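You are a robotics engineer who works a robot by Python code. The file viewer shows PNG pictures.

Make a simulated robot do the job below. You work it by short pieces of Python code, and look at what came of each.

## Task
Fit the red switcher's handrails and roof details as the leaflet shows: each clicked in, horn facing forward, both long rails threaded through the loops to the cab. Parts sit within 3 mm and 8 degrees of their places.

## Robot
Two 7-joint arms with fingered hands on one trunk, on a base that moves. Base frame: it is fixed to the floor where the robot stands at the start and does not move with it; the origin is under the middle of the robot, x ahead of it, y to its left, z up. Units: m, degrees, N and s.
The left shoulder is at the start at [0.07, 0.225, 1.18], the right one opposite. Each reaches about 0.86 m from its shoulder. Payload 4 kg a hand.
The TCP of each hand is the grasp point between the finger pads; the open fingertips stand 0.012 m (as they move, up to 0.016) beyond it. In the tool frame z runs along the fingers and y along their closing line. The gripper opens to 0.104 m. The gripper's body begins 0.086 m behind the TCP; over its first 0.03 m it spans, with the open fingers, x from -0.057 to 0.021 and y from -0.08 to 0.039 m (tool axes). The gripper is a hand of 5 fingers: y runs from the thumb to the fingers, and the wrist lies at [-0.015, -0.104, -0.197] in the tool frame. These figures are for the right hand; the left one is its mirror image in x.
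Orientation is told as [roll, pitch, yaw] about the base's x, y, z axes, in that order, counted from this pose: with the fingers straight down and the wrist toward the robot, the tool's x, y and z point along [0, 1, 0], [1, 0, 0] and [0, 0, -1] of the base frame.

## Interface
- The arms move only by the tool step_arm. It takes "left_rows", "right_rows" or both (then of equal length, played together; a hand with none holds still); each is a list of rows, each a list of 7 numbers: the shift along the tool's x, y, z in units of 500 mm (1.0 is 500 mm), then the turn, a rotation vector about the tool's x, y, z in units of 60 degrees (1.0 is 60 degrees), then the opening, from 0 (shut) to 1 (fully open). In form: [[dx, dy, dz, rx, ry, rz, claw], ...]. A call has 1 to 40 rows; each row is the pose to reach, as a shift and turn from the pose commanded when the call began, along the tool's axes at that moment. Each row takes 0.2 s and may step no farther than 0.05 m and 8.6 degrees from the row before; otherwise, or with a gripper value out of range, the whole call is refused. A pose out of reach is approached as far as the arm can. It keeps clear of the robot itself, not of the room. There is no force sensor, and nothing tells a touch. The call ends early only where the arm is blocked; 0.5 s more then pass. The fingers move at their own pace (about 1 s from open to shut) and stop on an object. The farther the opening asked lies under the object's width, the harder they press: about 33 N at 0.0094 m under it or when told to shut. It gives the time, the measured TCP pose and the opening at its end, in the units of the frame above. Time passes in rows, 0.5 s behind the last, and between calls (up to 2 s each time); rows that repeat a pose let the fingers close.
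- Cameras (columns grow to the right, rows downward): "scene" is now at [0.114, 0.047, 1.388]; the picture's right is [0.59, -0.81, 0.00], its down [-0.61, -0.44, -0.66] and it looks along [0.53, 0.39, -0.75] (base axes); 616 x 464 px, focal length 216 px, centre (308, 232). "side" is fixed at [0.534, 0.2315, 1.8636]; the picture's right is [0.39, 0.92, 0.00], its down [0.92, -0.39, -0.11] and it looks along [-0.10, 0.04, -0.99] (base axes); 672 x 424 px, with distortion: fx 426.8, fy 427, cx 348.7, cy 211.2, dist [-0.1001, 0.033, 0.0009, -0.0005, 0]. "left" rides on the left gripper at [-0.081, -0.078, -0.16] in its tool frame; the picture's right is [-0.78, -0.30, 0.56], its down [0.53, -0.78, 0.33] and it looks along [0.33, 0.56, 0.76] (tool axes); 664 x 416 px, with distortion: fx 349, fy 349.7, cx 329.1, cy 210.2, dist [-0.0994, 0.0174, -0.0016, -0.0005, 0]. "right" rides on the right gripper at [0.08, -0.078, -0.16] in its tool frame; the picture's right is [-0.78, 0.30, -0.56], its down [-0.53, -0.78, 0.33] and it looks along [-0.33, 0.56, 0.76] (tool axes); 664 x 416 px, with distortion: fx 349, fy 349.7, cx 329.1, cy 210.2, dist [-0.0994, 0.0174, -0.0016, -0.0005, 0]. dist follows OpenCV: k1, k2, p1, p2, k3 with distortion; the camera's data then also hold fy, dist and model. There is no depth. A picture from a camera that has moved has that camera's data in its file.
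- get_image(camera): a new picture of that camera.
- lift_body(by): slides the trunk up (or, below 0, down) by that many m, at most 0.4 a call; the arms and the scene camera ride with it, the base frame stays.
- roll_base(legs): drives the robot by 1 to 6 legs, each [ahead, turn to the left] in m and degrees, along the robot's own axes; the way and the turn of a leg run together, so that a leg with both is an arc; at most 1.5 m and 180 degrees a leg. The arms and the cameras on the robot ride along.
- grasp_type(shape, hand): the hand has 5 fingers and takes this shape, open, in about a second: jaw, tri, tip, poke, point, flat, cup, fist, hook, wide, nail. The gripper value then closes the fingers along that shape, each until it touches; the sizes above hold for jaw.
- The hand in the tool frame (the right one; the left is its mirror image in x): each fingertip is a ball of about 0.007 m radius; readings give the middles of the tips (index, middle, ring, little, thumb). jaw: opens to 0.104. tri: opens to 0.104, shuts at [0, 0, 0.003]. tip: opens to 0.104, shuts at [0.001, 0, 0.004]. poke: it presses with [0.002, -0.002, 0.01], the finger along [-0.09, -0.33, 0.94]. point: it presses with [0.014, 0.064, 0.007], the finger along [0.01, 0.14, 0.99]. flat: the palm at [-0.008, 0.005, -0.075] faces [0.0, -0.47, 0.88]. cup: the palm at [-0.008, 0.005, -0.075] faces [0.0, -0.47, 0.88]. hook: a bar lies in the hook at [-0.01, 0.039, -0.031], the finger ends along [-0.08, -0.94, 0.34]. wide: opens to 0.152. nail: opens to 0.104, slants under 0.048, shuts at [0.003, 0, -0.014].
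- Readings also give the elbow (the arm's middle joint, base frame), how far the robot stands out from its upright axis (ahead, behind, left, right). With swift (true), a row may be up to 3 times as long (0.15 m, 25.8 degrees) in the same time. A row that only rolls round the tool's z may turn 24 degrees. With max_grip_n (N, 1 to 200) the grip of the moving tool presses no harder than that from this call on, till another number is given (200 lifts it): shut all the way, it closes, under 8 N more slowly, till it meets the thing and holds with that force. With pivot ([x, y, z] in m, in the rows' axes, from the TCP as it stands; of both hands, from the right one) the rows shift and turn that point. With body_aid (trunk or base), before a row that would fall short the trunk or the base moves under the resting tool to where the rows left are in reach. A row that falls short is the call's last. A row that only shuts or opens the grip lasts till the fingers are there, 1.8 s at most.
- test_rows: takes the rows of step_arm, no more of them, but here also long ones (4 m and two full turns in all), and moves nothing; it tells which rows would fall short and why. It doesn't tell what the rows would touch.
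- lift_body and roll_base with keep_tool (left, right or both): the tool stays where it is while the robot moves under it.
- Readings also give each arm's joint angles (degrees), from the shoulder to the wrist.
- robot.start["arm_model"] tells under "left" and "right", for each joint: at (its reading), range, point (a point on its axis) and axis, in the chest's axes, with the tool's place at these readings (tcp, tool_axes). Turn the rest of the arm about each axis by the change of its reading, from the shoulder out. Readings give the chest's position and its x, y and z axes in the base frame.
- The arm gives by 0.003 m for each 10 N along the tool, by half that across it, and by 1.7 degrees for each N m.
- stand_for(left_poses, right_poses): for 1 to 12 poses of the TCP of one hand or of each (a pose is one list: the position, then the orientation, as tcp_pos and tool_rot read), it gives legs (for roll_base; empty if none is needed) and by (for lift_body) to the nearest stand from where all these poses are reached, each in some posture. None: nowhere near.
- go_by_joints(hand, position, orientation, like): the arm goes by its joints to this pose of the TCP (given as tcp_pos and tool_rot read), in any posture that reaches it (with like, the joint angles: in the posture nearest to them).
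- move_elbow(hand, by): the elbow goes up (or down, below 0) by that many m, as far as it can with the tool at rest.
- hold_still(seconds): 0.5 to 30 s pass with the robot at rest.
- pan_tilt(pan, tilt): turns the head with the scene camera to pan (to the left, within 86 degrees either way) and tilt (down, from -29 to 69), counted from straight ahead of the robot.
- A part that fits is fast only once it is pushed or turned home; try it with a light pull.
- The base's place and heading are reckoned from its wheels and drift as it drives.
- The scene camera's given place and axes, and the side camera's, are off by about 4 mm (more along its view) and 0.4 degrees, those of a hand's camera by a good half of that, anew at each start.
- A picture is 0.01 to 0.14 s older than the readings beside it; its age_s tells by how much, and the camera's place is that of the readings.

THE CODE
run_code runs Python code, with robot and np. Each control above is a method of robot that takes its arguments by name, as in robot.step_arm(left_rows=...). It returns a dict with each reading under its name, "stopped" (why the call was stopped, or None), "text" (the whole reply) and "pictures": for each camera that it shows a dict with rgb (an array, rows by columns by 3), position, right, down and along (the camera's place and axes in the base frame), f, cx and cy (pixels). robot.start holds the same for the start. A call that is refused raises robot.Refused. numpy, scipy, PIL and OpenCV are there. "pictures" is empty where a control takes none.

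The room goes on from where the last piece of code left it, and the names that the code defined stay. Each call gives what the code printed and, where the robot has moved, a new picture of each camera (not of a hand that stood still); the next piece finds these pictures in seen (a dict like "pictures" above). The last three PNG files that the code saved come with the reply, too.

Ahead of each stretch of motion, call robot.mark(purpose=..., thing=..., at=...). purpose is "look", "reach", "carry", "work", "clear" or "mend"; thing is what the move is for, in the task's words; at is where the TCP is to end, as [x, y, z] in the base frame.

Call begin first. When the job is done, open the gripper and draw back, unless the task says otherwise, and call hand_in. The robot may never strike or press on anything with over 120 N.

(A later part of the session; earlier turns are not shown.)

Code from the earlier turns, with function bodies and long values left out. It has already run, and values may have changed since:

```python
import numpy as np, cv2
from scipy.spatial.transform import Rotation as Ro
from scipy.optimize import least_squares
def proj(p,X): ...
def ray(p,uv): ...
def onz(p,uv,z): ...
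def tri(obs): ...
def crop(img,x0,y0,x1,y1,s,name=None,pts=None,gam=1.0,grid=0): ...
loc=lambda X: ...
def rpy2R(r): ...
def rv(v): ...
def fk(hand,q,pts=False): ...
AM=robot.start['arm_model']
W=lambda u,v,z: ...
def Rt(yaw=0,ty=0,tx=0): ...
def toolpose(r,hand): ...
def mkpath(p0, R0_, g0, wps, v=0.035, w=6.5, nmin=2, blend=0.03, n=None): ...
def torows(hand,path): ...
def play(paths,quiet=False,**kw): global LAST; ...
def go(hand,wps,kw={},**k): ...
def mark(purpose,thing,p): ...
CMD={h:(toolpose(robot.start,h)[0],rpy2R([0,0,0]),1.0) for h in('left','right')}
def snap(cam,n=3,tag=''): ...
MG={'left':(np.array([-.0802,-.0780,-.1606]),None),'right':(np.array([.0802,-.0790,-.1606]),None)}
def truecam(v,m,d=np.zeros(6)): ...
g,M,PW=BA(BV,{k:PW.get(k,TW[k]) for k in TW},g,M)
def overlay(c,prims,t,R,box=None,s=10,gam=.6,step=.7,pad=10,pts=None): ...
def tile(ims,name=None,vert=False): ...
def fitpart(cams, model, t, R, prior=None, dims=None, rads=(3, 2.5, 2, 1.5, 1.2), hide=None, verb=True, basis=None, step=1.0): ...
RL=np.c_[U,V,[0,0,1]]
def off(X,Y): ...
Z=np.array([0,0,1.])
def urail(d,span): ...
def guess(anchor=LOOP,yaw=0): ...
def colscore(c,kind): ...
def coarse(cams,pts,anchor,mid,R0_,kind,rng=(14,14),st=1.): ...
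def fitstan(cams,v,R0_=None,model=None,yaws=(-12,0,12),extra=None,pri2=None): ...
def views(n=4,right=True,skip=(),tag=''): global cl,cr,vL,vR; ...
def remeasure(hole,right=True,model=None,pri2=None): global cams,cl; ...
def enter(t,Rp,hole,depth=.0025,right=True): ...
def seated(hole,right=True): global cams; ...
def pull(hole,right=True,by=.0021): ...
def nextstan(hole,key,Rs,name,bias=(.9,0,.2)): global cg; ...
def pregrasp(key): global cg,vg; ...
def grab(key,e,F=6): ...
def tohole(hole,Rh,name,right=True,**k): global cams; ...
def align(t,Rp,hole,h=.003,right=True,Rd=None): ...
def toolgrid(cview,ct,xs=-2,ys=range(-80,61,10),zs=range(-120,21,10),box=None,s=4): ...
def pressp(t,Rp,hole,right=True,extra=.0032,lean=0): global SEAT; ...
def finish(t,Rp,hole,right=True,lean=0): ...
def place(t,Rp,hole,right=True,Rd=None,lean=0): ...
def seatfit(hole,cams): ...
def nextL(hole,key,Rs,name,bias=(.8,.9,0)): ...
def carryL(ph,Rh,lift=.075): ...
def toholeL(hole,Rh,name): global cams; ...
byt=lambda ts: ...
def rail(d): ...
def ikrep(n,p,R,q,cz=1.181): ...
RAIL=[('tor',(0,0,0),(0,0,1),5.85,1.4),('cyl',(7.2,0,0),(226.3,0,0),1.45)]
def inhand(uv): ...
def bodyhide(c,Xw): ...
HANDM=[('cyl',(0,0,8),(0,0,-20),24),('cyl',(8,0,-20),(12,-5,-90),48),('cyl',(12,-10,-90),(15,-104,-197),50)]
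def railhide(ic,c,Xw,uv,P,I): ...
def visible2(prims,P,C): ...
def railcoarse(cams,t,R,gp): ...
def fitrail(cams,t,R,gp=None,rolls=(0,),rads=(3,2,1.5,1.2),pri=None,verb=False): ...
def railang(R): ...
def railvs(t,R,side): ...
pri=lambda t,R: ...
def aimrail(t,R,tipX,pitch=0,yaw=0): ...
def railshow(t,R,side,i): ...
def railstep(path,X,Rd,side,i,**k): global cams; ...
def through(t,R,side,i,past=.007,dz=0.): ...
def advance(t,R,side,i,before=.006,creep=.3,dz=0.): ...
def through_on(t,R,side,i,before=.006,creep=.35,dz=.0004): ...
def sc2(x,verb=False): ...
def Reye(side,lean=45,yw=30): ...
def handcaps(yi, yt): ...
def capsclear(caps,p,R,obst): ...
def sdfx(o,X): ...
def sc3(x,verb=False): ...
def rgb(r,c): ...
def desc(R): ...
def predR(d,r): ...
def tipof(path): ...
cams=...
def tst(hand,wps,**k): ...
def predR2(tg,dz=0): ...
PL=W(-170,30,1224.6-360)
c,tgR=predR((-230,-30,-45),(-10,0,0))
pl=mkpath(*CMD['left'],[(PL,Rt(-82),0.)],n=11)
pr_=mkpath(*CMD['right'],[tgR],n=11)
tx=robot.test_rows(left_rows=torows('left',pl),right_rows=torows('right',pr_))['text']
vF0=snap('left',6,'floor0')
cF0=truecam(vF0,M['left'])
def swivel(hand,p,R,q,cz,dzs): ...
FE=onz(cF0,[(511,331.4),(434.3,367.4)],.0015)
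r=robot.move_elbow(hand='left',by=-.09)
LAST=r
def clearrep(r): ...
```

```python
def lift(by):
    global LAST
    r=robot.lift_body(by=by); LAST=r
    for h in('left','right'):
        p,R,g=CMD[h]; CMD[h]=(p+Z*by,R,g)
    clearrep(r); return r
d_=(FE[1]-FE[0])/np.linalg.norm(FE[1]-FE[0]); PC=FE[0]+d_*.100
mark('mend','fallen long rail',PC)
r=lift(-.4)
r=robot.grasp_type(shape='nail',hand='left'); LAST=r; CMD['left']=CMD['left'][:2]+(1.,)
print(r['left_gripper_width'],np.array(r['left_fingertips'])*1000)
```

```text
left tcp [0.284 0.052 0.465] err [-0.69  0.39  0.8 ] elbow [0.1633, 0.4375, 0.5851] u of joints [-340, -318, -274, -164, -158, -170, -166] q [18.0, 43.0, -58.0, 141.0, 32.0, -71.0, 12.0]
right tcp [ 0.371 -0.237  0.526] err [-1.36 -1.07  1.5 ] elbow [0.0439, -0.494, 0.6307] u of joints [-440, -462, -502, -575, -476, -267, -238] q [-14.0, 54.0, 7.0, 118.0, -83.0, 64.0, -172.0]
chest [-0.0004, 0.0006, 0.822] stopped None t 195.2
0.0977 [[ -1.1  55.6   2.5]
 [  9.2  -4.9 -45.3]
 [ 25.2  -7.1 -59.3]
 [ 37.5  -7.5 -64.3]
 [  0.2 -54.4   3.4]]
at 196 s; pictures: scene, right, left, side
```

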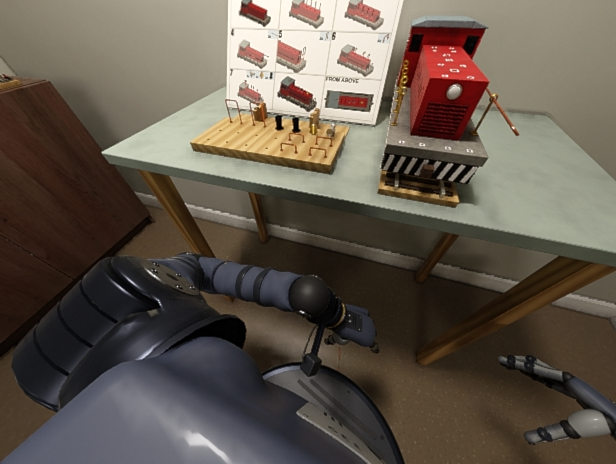

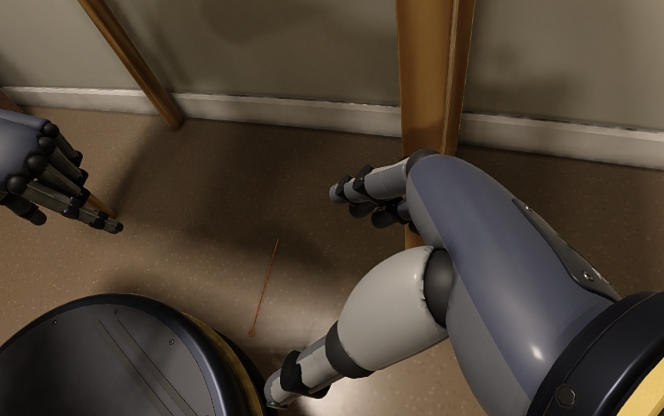

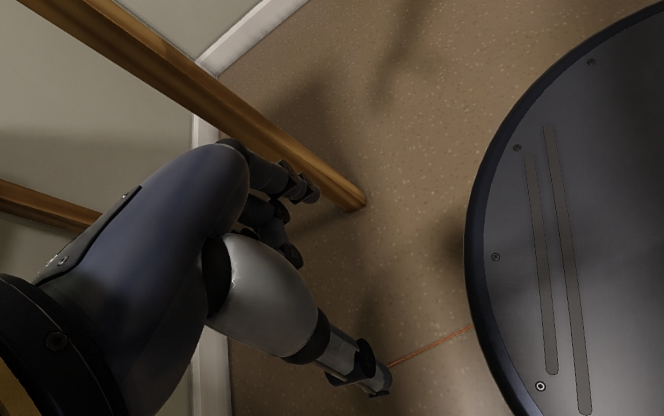

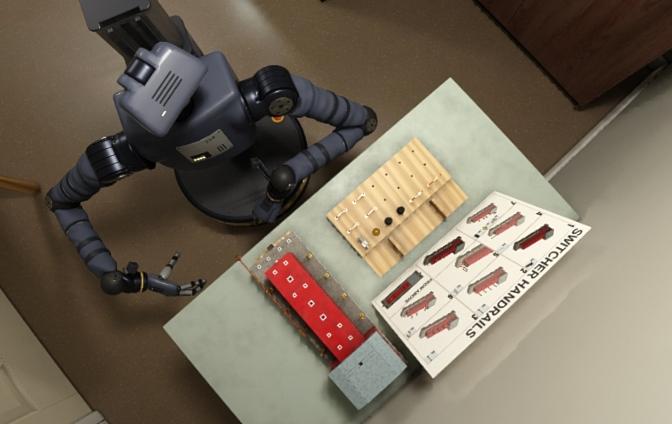

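```python
vFront=snap('scene',8,'front')
vF1=snap('left',4,'floor1'); cF1=truecam(vF1,M['left']); vF2=snap('right',4,'floor1'); cF2=truecam(vF2,M['right'])
print('base top screw',tri([(cF0,(553,367.5)),(cF1,(540,386))]))
print('rail by right cam',onz(cF2,[(251.5,333),(277,238)],.0015).round(4))
yawF=np.degrees(np.arctan2(d_[1],d_[0])); Rf=rpy2R([0,0,yawF-90]); print(yawF,PC)
P1=PC+Z*.30
path=mkpath(*CMD['left'],[(P1+Z*.12,Rf,.4),(P1,Rf,.14)],v=.04,blend=.06)
print([a[0].round(3).tolist() for a in path]); print(robot.test_rows(left_rows=torows('left',path))['text'][:200])
crop(vFront['f32'],360,0,540,215,5,'a.png',gam=.6)
```

```text
base top screw (array([0.1983921 , 0.11543644, 0.26362156]), [array([-0.18, -0.12]), array([0.37, 0.27])])
rail by right cam [[0.296  0.0407 0.0015]
 [0.4979 0.1487 0.0015]]
26.99207297004561 [0.38498837 0.08845267 0.0015    ]
[[0.293, 0.055, 0.461], [0.319, 0.064, 0.45], [0.35, 0.075, 0.435], [0.373, 0.084, 0.41], [0.384, 0.088, 0.377], [0.385, 0.088, 0.341], [0.385, 0.088, 0.311], [0.385, 0.088, 0.302]]
every row is in reach
left fingertips at the last pose, as now bent (base frame): [[0.41, 0.037, 0.299], [0.39, 0.096, 0.349], [0.403, 0.105, 0.361], [0.413, 0.113, 0.366], [0.358, 0.14, 0.3]]
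at 196 s; pictures: scene, side, a.png
```

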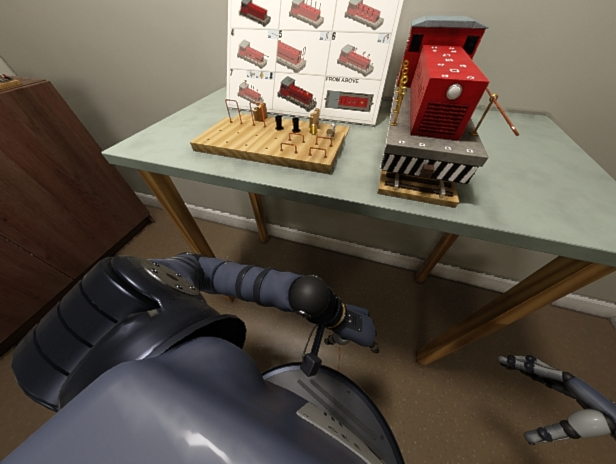

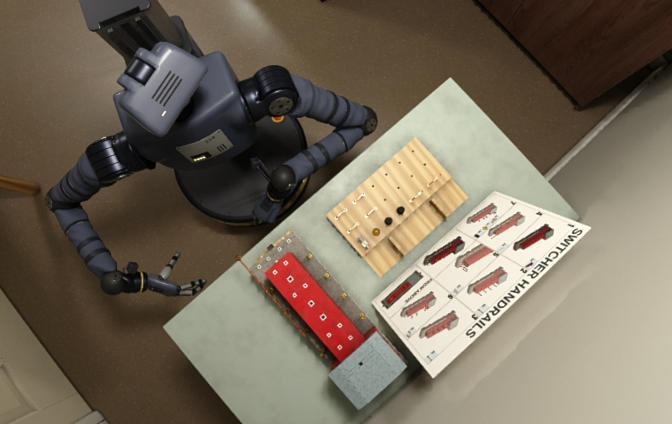

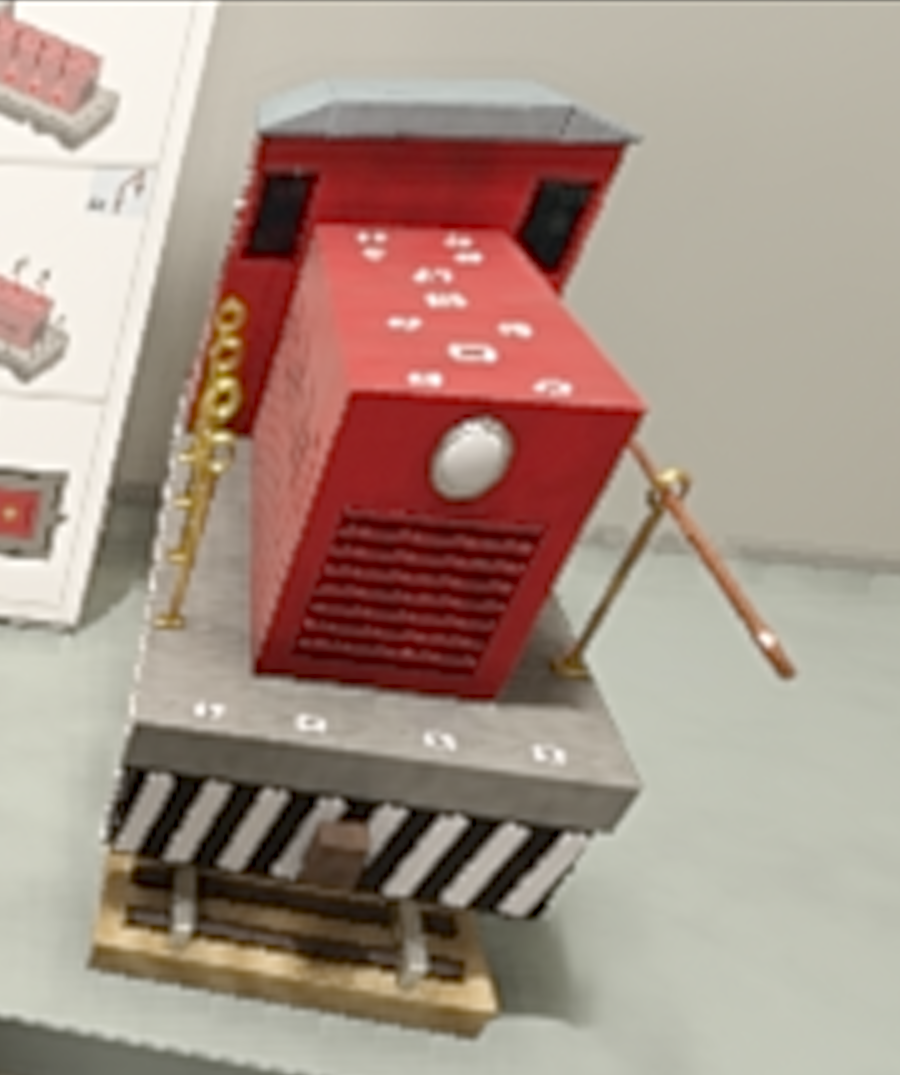

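```python
for z in(.264,.25): print('rim',z,np.linalg.norm(onz(cF1,[(465,240),(480,160),(478,340)],z)[:,:2],axis=1).round(3))
PC=FE[0]+d_*.096
P1=PC+Z*.36
path=mkpath(*CMD['left'],[(P1+Z*.07,Rf,.4),(P1,Rf,.135)],v=.04,blend=.06)
r=play({'left':path}); clearrep(r)
print(r['left_gripper_width'],np.array(r['left_fingertips'])*1000)
e_=np.array(r['left_elbow']); print('elbow to leg',np.linalg.norm(e_[:2]-[.257,.643]))
```

```text
rim 0.264 [0.258 0.26  0.261]
rim 0.25 [0.262 0.265 0.264]
left t 197.9 uvz [-68.4  32.4 360.8] err [-1.3  0.2 -0.7] [0.08 0.11 0.01] w 0.0201 q [21, 43, -58, 113, 45, -50, -7]
left tcp [0.38  0.086 0.361] err [-1.33  0.2  -0.7 ] elbow [0.1707, 0.4396, 0.591] u of joints [-340, -318, -272, -155, -119, -68, -63] q [21.0, 43.0, -58.0, 113.0, 45.0, -50.0, -7.0]
right tcp [ 0.371 -0.237  0.526] err [-1.36 -1.07  1.  ] elbow [0.0414, -0.4944, 0.6317] u of joints [-440, -463, -502, -575, -476, -267, -238] q [-14.0, 54.0, 7.0, 118.0, -83.0, 64.0, -172.0]
chest [-0.0005, 0.0006, 0.822] stopped None t 197.9
0.0201 [[ -2.8  14.6 -13.2]
 [  9.4  -3.5 -47.4]
 [ 25.6  -7.6 -54.9]
 [ 36.1  -8.1 -61.5]
 [ -1.9 -17.1 -15.6]]
elbow to leg 0.22095078637560903
at 198 s; pictures: scene, left, side
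```

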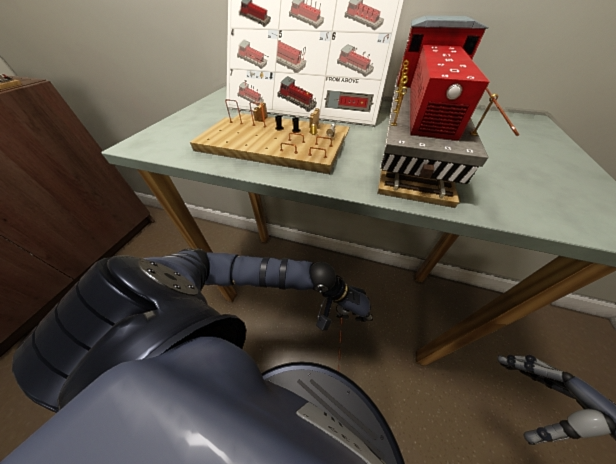

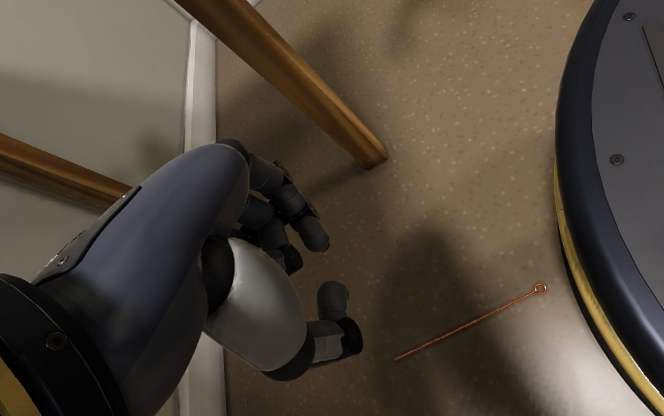

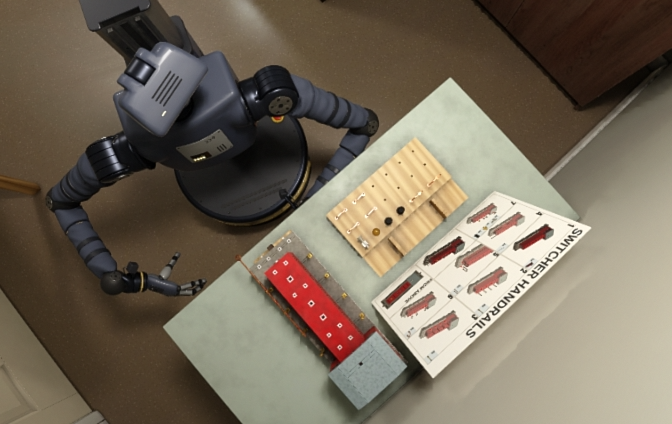

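```python
r=lift(-.21)
vF3=snap('left',5,'floor2'); cF3=truecam(vF3,M['left']); vF4=snap('right',5,'floor2'); cF4=truecam(vF4,M['right'])
Rrail=np.c_[d_,np.cross(Z,d_),Z]
def nohide(ic,c,Xw,uv,P,I): return inhand(uv) if ic==0 else np.zeros(len(uv),bool)
tile([overlay(cF3,RAIL,FE[0],Rrail,s=4,step=3),overlay(cF4,RAIL,FE[0],Rrail,s=4,step=3)],'a.png')
for tl in(0,5):
    Rq=rv(-tl*np.cross(Z,d_)*-1)@Rf
    print(tl,desc(Rq),tst('left',[(PC+Z*(-.008),Rq,.135)]))
```

```text
left tcp [0.38  0.086 0.15 ] err [-1.11 -0.4  -1.5 ] elbow [0.1712, 0.4378, 0.3834] u of joints [-340, -318, -271, -154, -118, -68, -63] q [21.0, 44.0, -58.0, 114.0, 44.0, -50.0, -7.0]
right tcp [ 0.372 -0.236  0.318] err [0.01 0.15 3.1 ] elbow [0.0419, -0.4923, 0.4235] u of joints [-440, -462, -502, -575, -475, -266, -237] q [-14.0, 54.0, 7.0, 118.0, -83.0, 64.0, -172.0]
chest [0.0002, -0.0005, 0.6128] stopped None t 201.2
0 ('x', [0.99, 0.14, 0.0], 'y', [0.14, -0.99, 0.0], 'z', [0.0, 0.0, -1.0]) every row is in reach
5 ('x', [0.99, 0.14, -0.09], 'y', [0.14, -0.99, -0.0], 'z', [-0.09, -0.01, -1.0]) every row is in reach
at 201 s; pictures: scene, right, left, side, a.png
```

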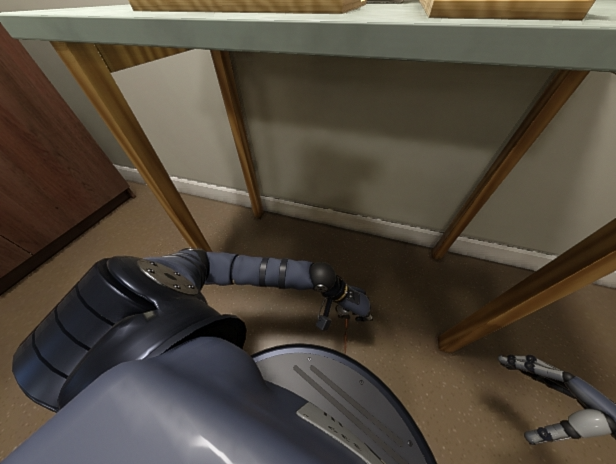

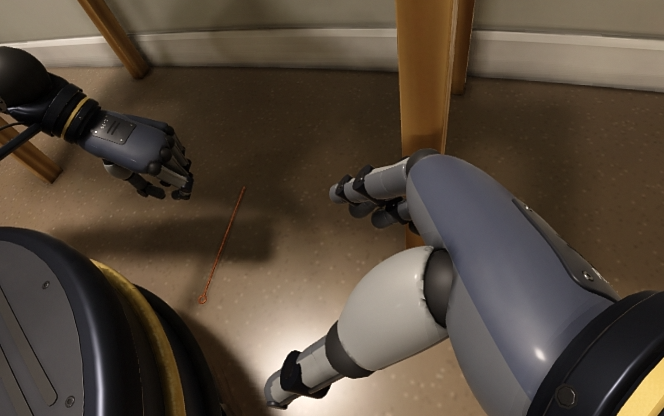

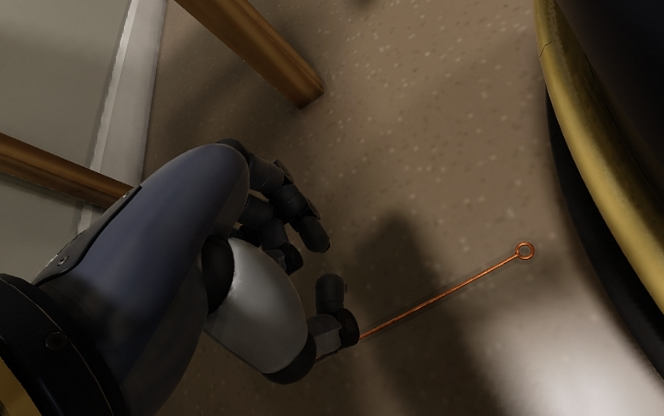

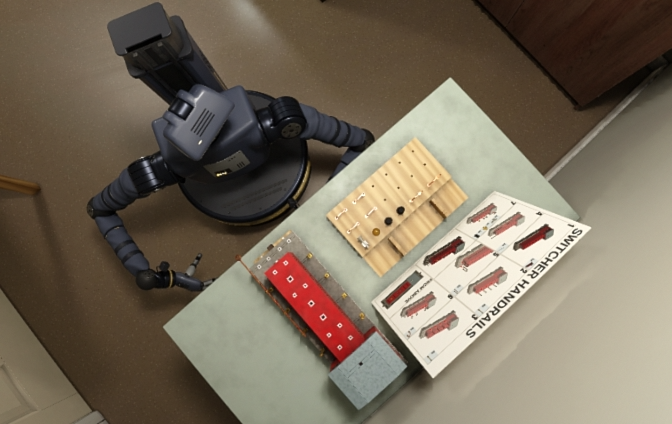

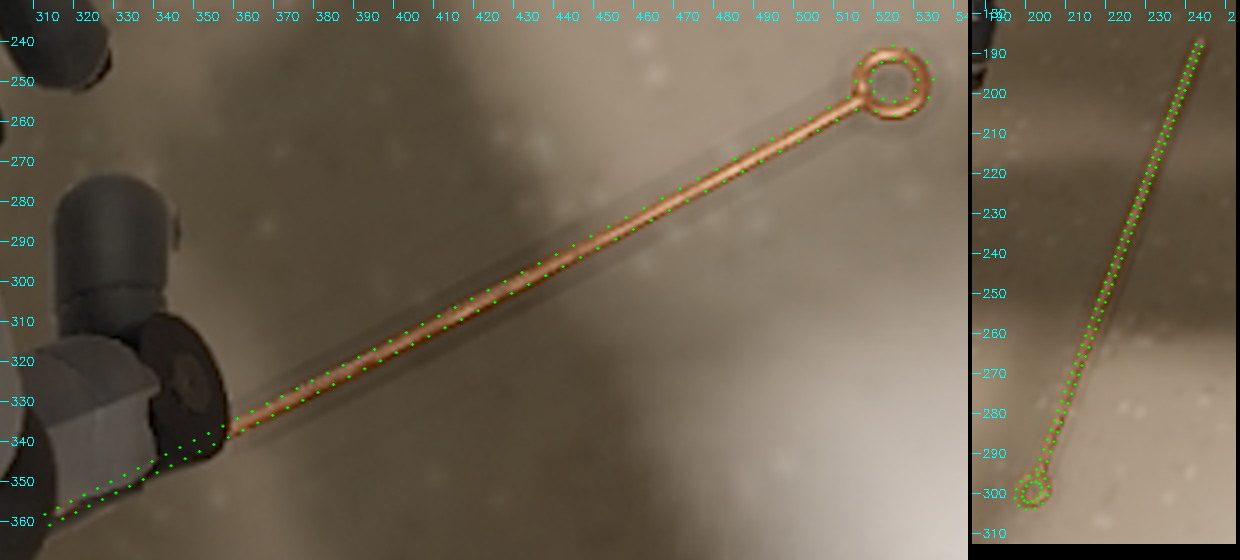

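```python
NA=np.array([-.0023,-.0012,-.0144])
# bumper size from two views
ring=lambda r,z:np.array([[r*np.cos(a),r*np.sin(a),z] for a in np.radians(np.arange(-30,60,3))])
ph=PC*[1,1,0]+Z*.018-Rf@NA+RL@np.array([1,0,0])/1000
print('camera will be at',(ph+Rf@MG['left'][0]).round(3),np.linalg.norm((ph+Rf@MG['left'][0])[:2]))
mark('mend','fallen long rail',ph-Z*.013)
r=go('left',[(ph,Rf,.135)],v=.025)
vF5=snap('left',5,'floor3'); cF5=truecam(vF5,M['left']); vF6=snap('right',5,'floor3'); cF6=truecam(vF6,M['right'])
ft=np.array(r['left_fingertips']); print(ft*1000)
tile([overlay(cF5,RAIL,FE[0],Rrail,box=(250,130,560,350),s=3,step=3,pts=proj(cF5,cF5['tp']+ft[[0,4]]@cF5['tR'].T)),overlay(cF6,RAIL,FE[0],Rrail,box=(60,140,260,330),s=3.5,step=3,pts=proj(cF6,cF5['tp']+ft[[0,4]]@cF5['tR'].T))],'a.png')
```

```text
camera will be at [0.278 0.12  0.164] 0.3028996817974598
left t 203.0 uvz [-63.7  31.3   4.4] err [-0.1 -0.1  0.8] [0.17 0.23 0.11] w 0.0147 q [18, 34, -65, 85, 49, -30, -22]
[[ -1.8  14.  -14.1]
 [  9.4  -3.5 -47.4]
 [ 25.6  -7.6 -54.9]
 [ 37.   -8.8 -62.3]
 [ -0.9 -15.3 -15.1]]
at 203 s; pictures: scene, left, side, a.png
```

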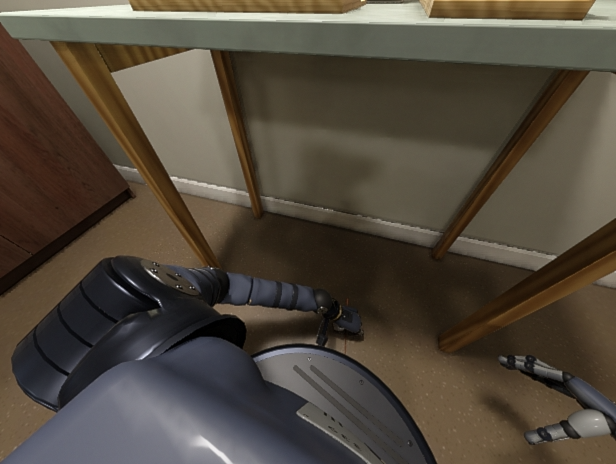

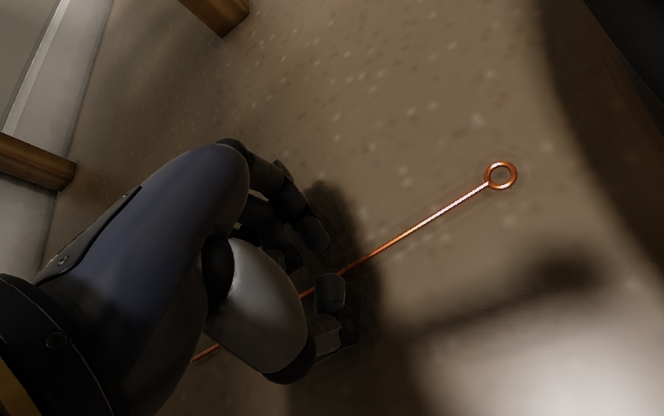

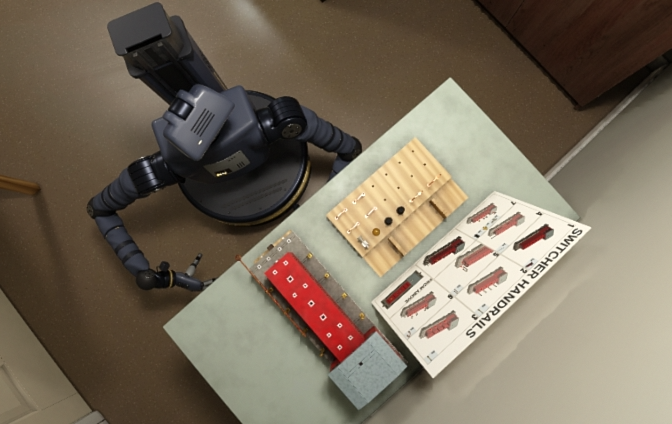

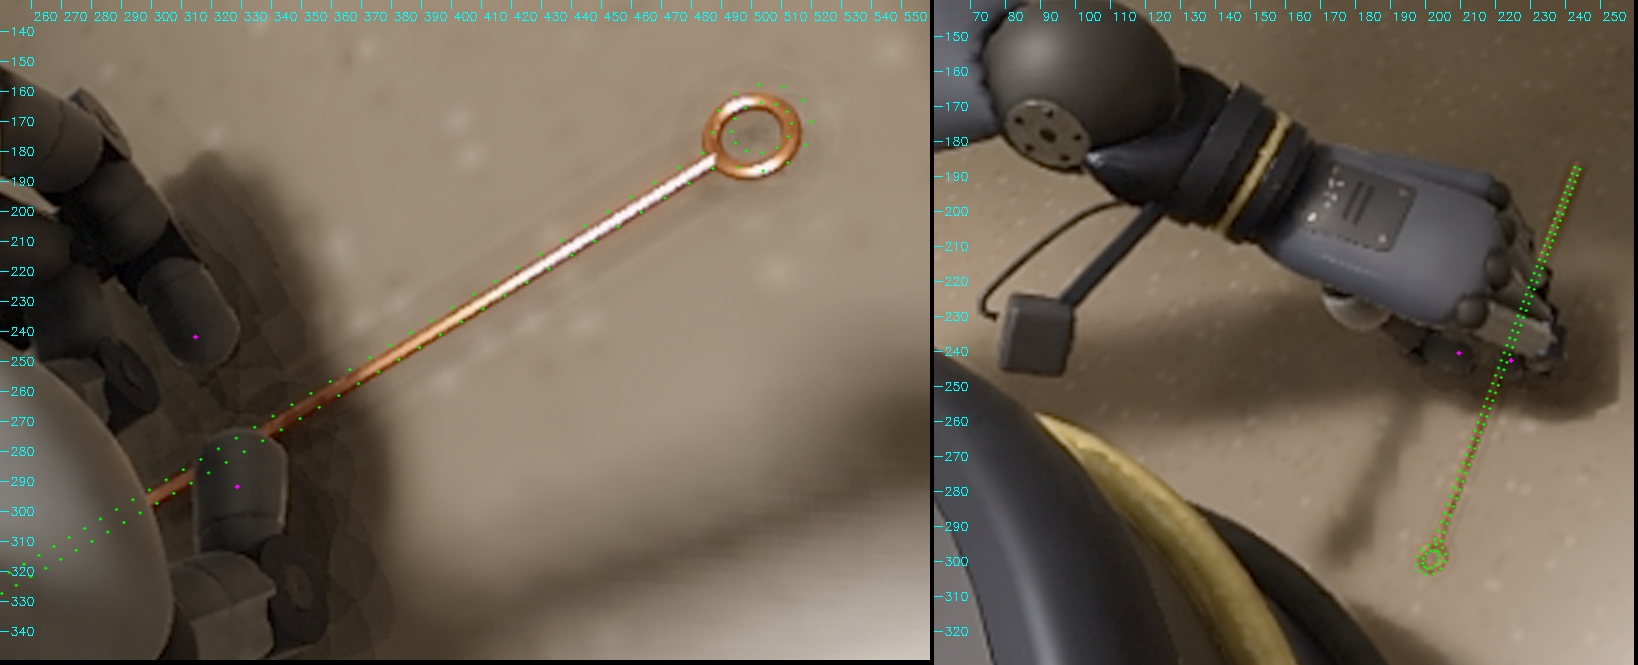

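```python
p,R,g=CMD['left']
mid=cF5['tp']+cF5['tR']@((ft[0]+ft[4])/2); X=FE[0]+d_*.0975
dd=(X-mid)*[1,1,0]; dz=.0045-mid[2]; print(dd*1000,dz)
pd=p+dd+Z*dz
r=play({'left':[(p+dd+Z*dz*f,R,g) for f in(.3,.6,.85,1)]+[(pd,R,0.),(pd,R,0.)]},max_grip_n=5)
ft=np.array(r['left_fingertips']); print(ft*1000)
vF7=snap('left',5,'floor4'); cF7=truecam(vF7,M['left'])
tile([overlay(cF7,RAIL,FE[0],Rrail,box=(250,130,560,350),s=4,step=3,pts=proj(cF7,cF7['tp']+ft[[0,4]]@cF7['tR'].T))],'a.png')
```

```text
[ 0.01951776  0.173079   -0.        ] -0.013813130126723121
left t 205.0 uvz [-63.   29.3  -6.5] err [ 0.5 -2.2  3.7] [-0.31  0.06  0.11] w 0.0013 q [19, 32, -66, 82, 50, -28, -25]
[[ -3.3   7.3 -14.2]
 [  9.4  -3.5 -47.4]
 [ 25.6  -7.6 -54.9]
 [ 37.   -8.8 -62.3]
 [ -3.5  -8.4 -15.1]]
at 205 s; pictures: scene, left, side, a.png
```

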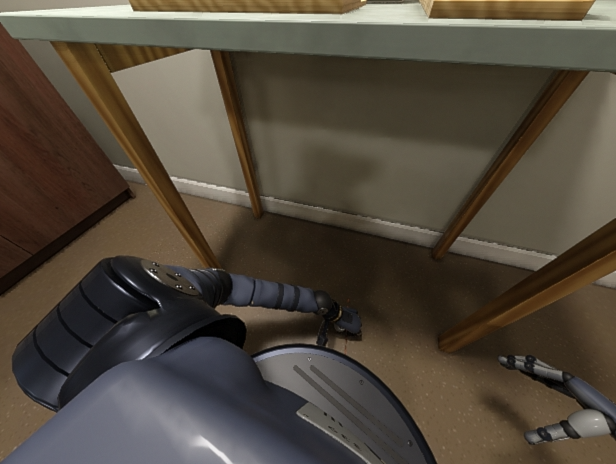

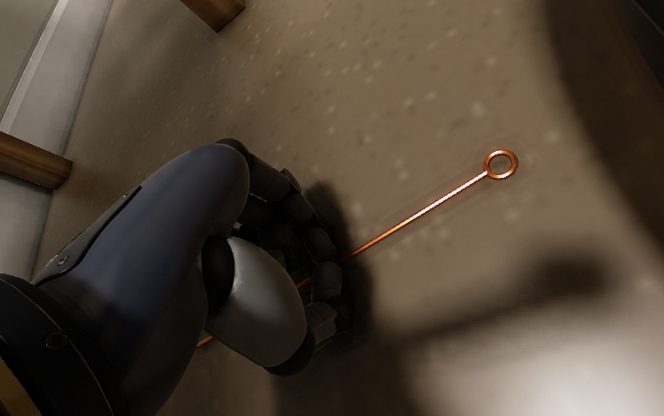

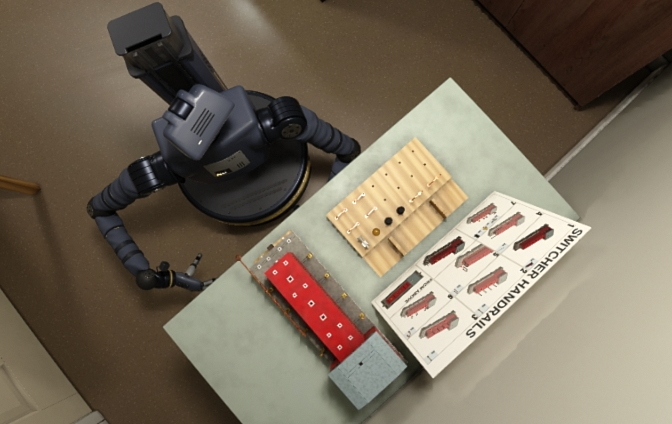

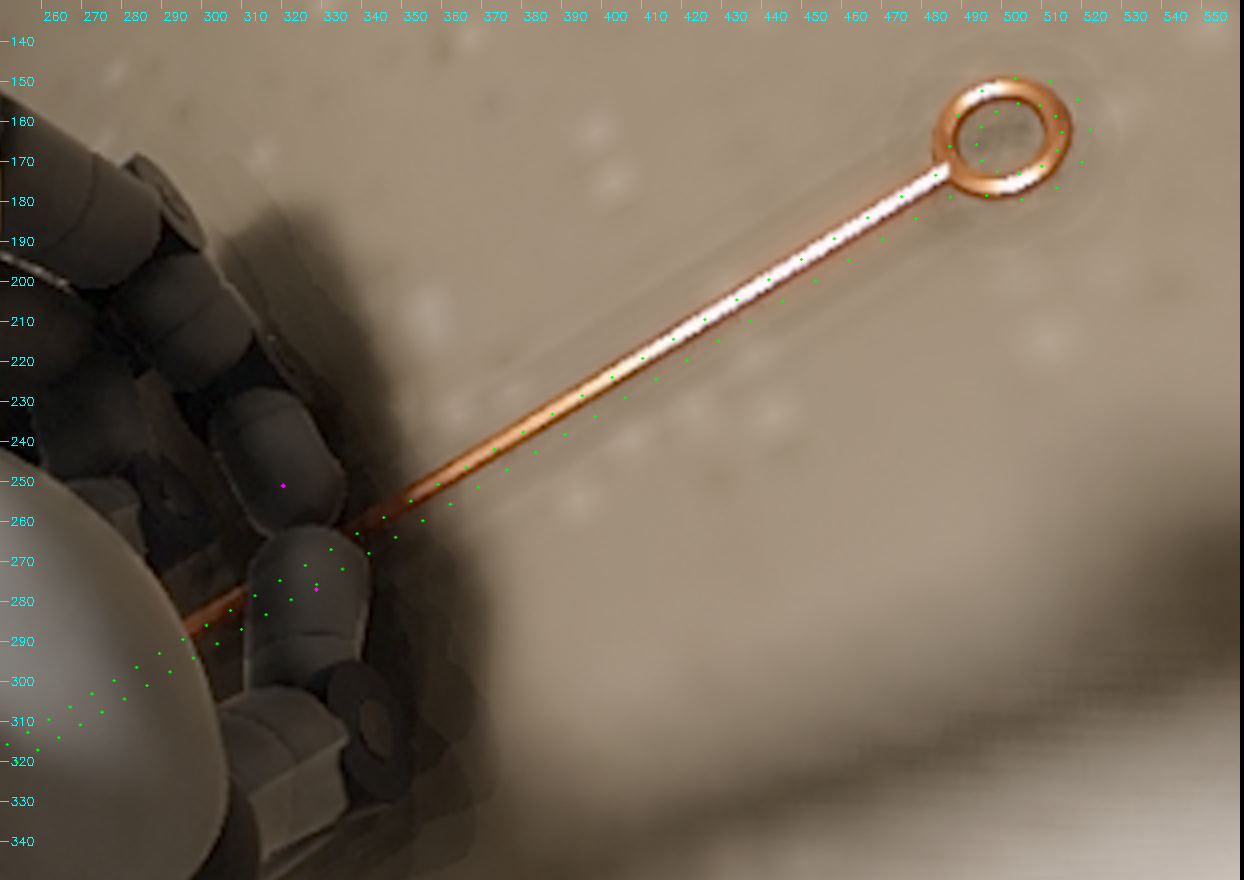

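```python
p,R,g=CMD['left']
r=play({'left':[(p+Z*z/1000,R,0.) for z in(4,10,18,26,32)]})
ft=np.array(r['left_fingertips']); print(ft*1000)
vF8=snap('left',5,'floor5'); cF8=truecam(vF8,M['left']); vF9=snap('right',5,'floor5'); cF9=truecam(vF9,M['right'])
tile([overlay(cF8,RAIL,FE[0]+Z*.028,Rrail,box=(180,130,560,370),s=3,step=3,pts=proj(cF8,cF8['tp']+ft[[0,4]]@cF8['tR'].T)),overlay(cF9,RAIL,FE[0]+Z*.028,Rrail,box=(130,140,260,330),s=3.5,step=3)],'a.png')
```

```text
left t 206.5 uvz [-62.8  32.7  21.9] err [0.7 1.2 0.1] [0.18 0.13 0.01] w 0.0 q [18, 35, -64, 89, 47, -33, -20]
[[ -3.8   5.3 -12.9]
 [  8.5  -3.3 -56.9]
 [ 24.5  -6.2 -64.5]
 [ 37.1  -5.4 -69.4]
 [ -1.9  -7.2 -15. ]]
at 207 s; pictures: scene, left, side, a.png
```

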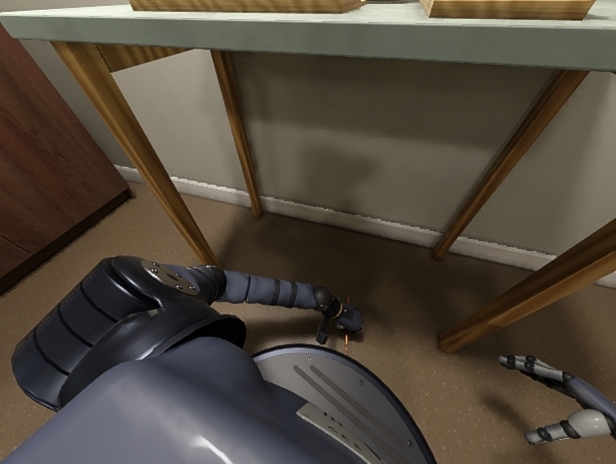

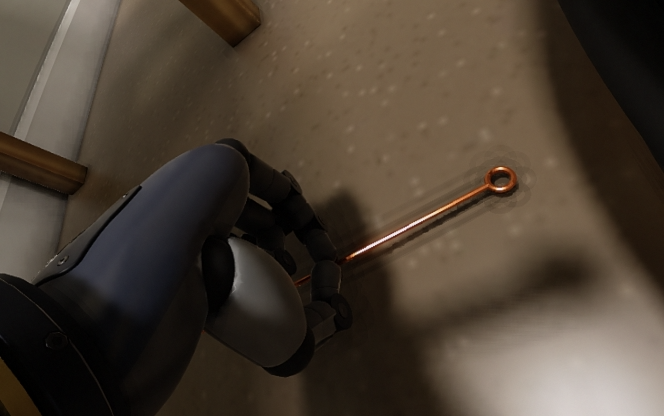

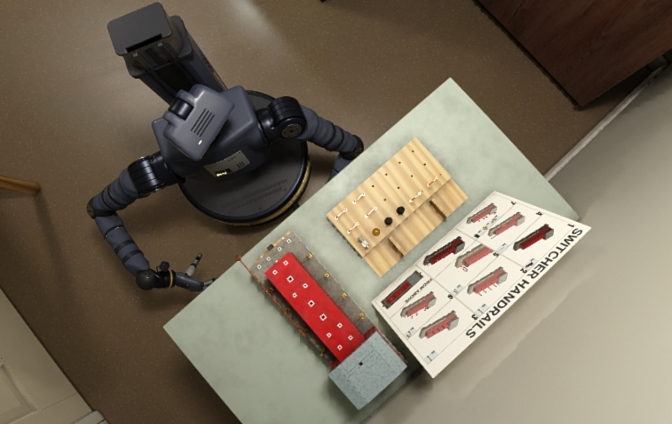

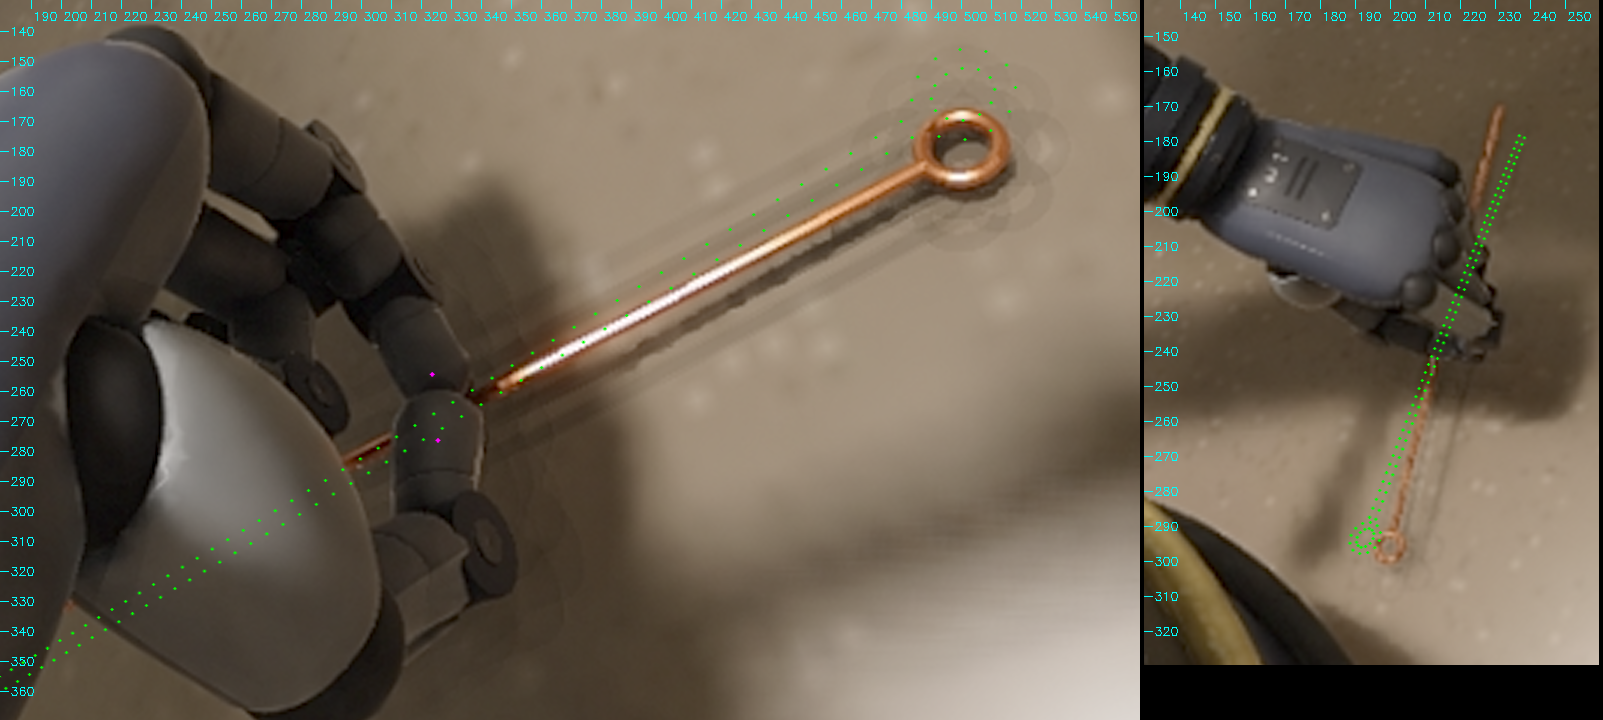

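```python
def railtri(cA,cB,eyeA,eyeB,tipB,ptA):
    E,res=tri([(cA,eyeA),(cB,eyeB)])
    def f(x):
        d=rv([0,0,x[0]])@np.array([np.cos(np.radians(x[1])),0,np.sin(np.radians(x[1]))]); X=E+d*.2263
        n=np.cross(ray(cA,eyeA)[0],ray(cA,ptA)[0]); n/=np.linalg.norm(n)
        return np.r_[proj(cB,X)[0]-tipB,n@d*400]
    s=least_squares(f,[27,5]); d=rv([0,0,s.x[0]])@np.array([np.cos(np.radians(s.x[1])),0,np.sin(np.radians(s.x[1]))])
    y=np.cross(Z,d); y/=np.linalg.norm(y); print(res,s.fun.round(2),s.x.round(1)); return E,np.c_[d,y,np.cross(d,y)]
tE,RE=railtri(cF8,cF9,(500.5,179),(200,296),(232,170),(295,284))
def handhide(ic,c,Xw,uv,P,I):
    if ic==0: return inhand(uv)
    ct=cams[0]; return ~visible2(HANDM,(Xw-ct['tp'])@ct['tR']*1000,ct['tR'].T@(c['position']-ct['tp'])*1000)
cams=[cF8,cF9]; tE,RE,_=fitpart(cams,RAIL,tE,RE,hide=handhide,rads=(2,1.5,1.2),step=1.5)
def inh(c,t,R):
    e=c['tR'].T@(t-c['tp'])*1000; d=c['tR'].T@R[:,0]; s=(-3-e[0])/d[0]
    print('eye z %.1f'%(t[2]*1000),'grip at %.1f from eye'%s,'rod at tool',(e+s*d).round(1),'droop %.1f yaw %.1f'%(np.degrees(np.arcsin(d[2])),np.degrees(np.arcsin(d[1]))),'eye normal',(c['tR'].T@R[:,2]).round(2))
inh(cF8,tE,RE)
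tile([overlay(cF8,RAIL,tE,RE,box=(180,130,560,370),s=3,step=3),overlay(cF9,RAIL,tE,RE,box=(130,140,260,330),s=3.5,step=3)],'a.png')
```

```text
[array([-0.,  0.]), array([-0.,  0.])] [-0.04  0.07  0.01] [27.4 11. ]
fit n [97, 154] rms 0.90 moved [ 0.27  0.46  0.69 -1.04 -0.37  0.14] sd [0.05 0.06 0.11 1.2  0.64 0.27] []
eye z 11.3 grip at 95.0 from eye rod at tool [-3.  -1.1 -8.3] droop -11.0 yaw -0.8 eye normal [-0.19 -0.02 -0.98]
at 207 s; pictures: a.png
```

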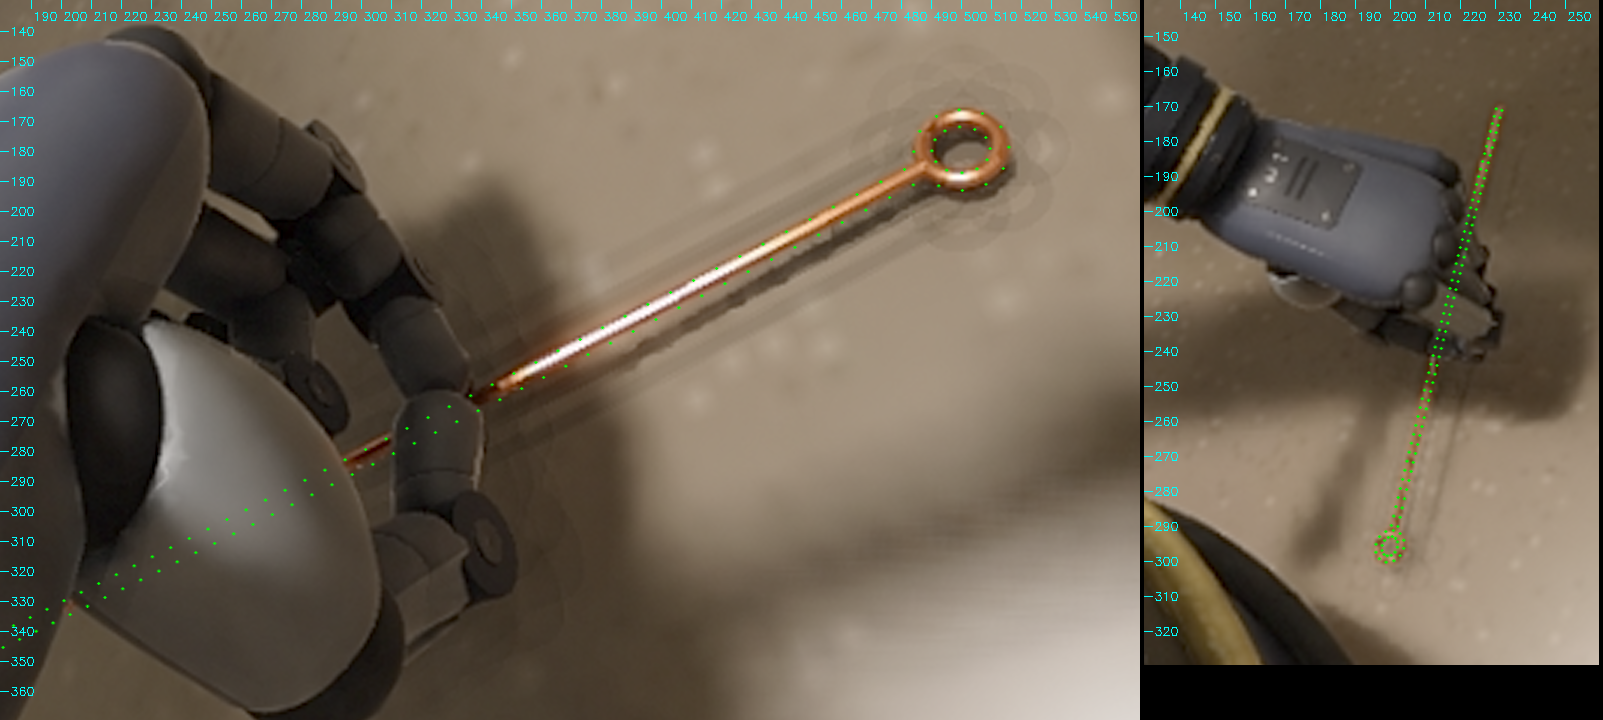

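```python
def heldfit(t,R,cprev,tag='',rads=(3,2,1.5,1.2),show=True,right=True):
    global cams
    vA=snap('left',4,tag); cA=truecam(vA,M['left']); cams=[cA]
    if right: vB=snap('right',4,tag); cams.append(truecam(vB,M['right']))
    D=cA['tR']@cprev['tR'].T; t=cA['tp']+D@(t-cprev['tp']); R=D@R
    t,R,_=fitpart(cams,RAIL,t,R,hide=handhide,rads=rads,step=1.5); inh(cA,t,R)
    print('tips',(np.array(vA['read']['left_fingertips'])[[0,4]]*1000).round(1).tolist())
    if show: tile([overlay(cA,RAIL,t,R,box=(180,130,560,370),s=3,step=3)]+[overlay(c,RAIL,t,R,s=3.5,step=3) for c in cams[1:]],'a.png')
    return t,R,cA
LAST=robot.hold_still(seconds=4)
tE,RE,cE=heldfit(tE,RE,cF8,'hold')
```

```text
fit n [91, 153] rms 0.94 moved [ 0.8  -0.42 -1.94  2.93  0.42  1.24] sd [0.05 0.06 0.12 1.06 0.57 0.24] []
eye z 9.2 grip at 94.9 from eye rod at tool [-3.  -1.4 -8. ] droop -12.1 yaw -1.5 eye normal [-0.21  0.03 -0.98]
tips [[-3.8, 5.3, -12.9], [-1.9, -7.2, -15.0]]
at 211 s; pictures: scene, side, a.png
```

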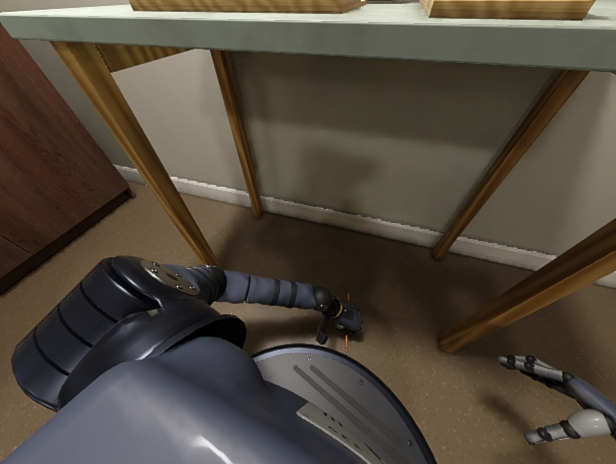

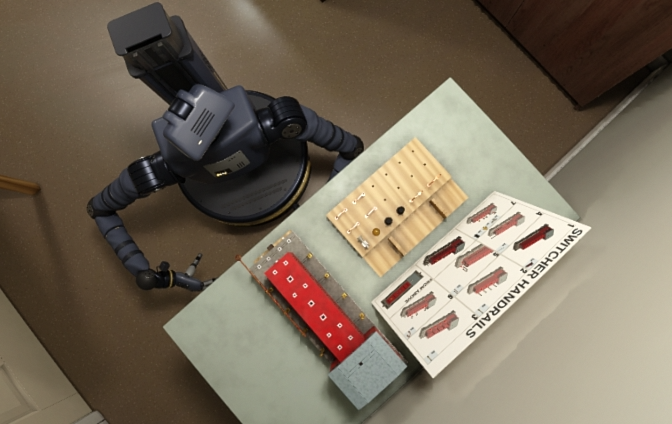

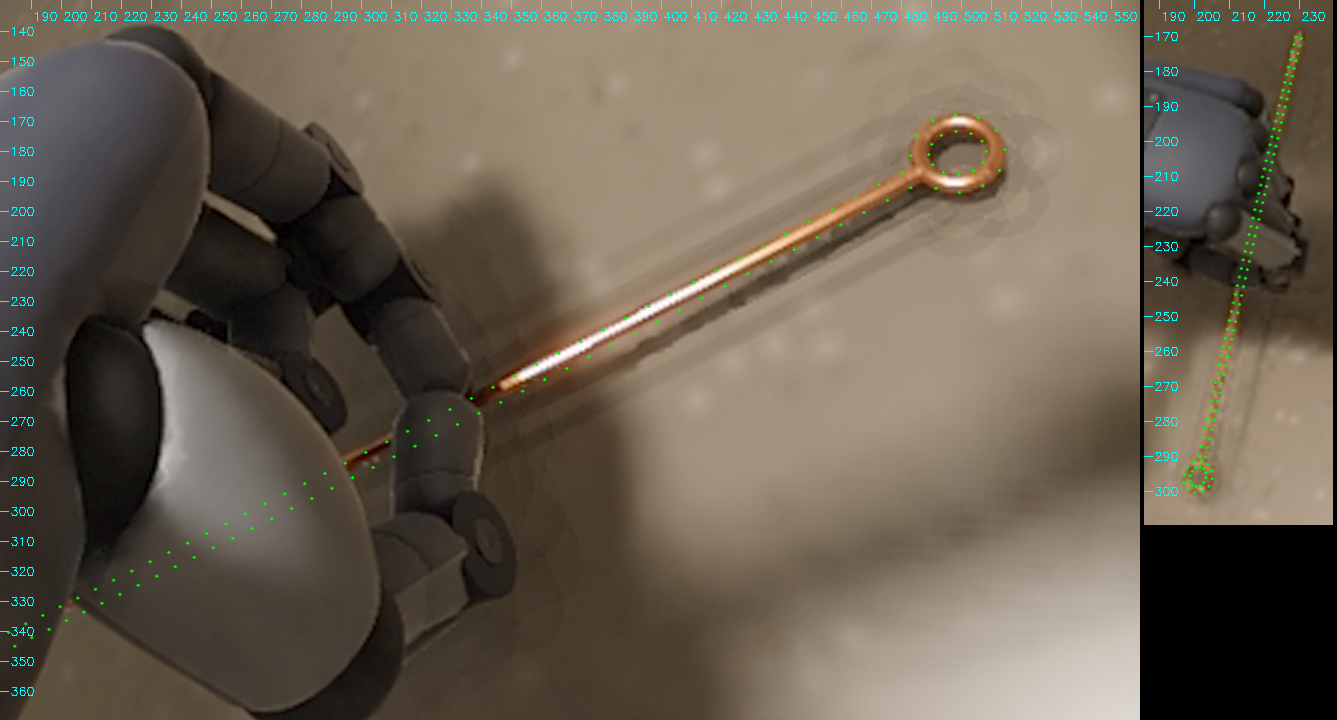

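```python
PT=W(-190,20,613+300-380)
mark('mend','fallen long rail',PT+Z*.4)
r=lift(.3)
tE,RE,cE=heldfit(tE,RE,cE,'up1')
Rpass=Rt(-62)
path=mkpath(*CMD['left'],[(CMD['left'][0]+Z*.09,CMD['left'][1],0.),(PT,Rpass,0.)],v=.03,w=4,blend=.06)
print(len(path),robot.test_rows(left_rows=torows('left',path))['text'][:200])
```

```text
left tcp [0.386 0.088 0.322] err [ 1.03  1.12 -0.09] elbow [0.1663, 0.4007, 0.6503] u of joints [-340, -317, -275, -169, -130, -63, -59] q [18.0, 35.0, -64.0, 89.0, 47.0, -33.0, -20.0]
right tcp [ 0.372 -0.236  0.615] err [ 0.38 -0.61  0.  ] elbow [0.0417, -0.4934, 0.7209] u of joints [-439, -462, -501, -575, -475, -266, -237] q [-14.0, 54.0, 7.0, 118.0, -83.0, 64.0, -172.0]
chest [0.0003, 0.0008, 0.9138] stopped None t 214.7
fit n [111, 154] rms 0.86 moved [ 0.03 -0.31 -1.31  0.26 -0.11 -0.08] sd [0.05 0.06 0.11 0.99 0.55 0.25] []
eye z 308.0 grip at 95.0 from eye rod at tool [-3.  -0.9 -7. ] droop -12.3 yaw -1.4 eye normal [-0.21  0.03 -0.98]
tips [[-3.8, 5.3, -12.9], [-1.9, -7.2, -15.0]]
15 every row is in reach
left fingertips at the last pose, as now bent (base frame): [[0.269, 0.03, 0.546], [0.272, 0.044, 0.59], [0.282, 0.057, 0.597], [0.289, 0.067, 0.603], [0.262, 0.039, 0.548]]
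at 215 s; pictures: scene, right, left, side, a.png
```

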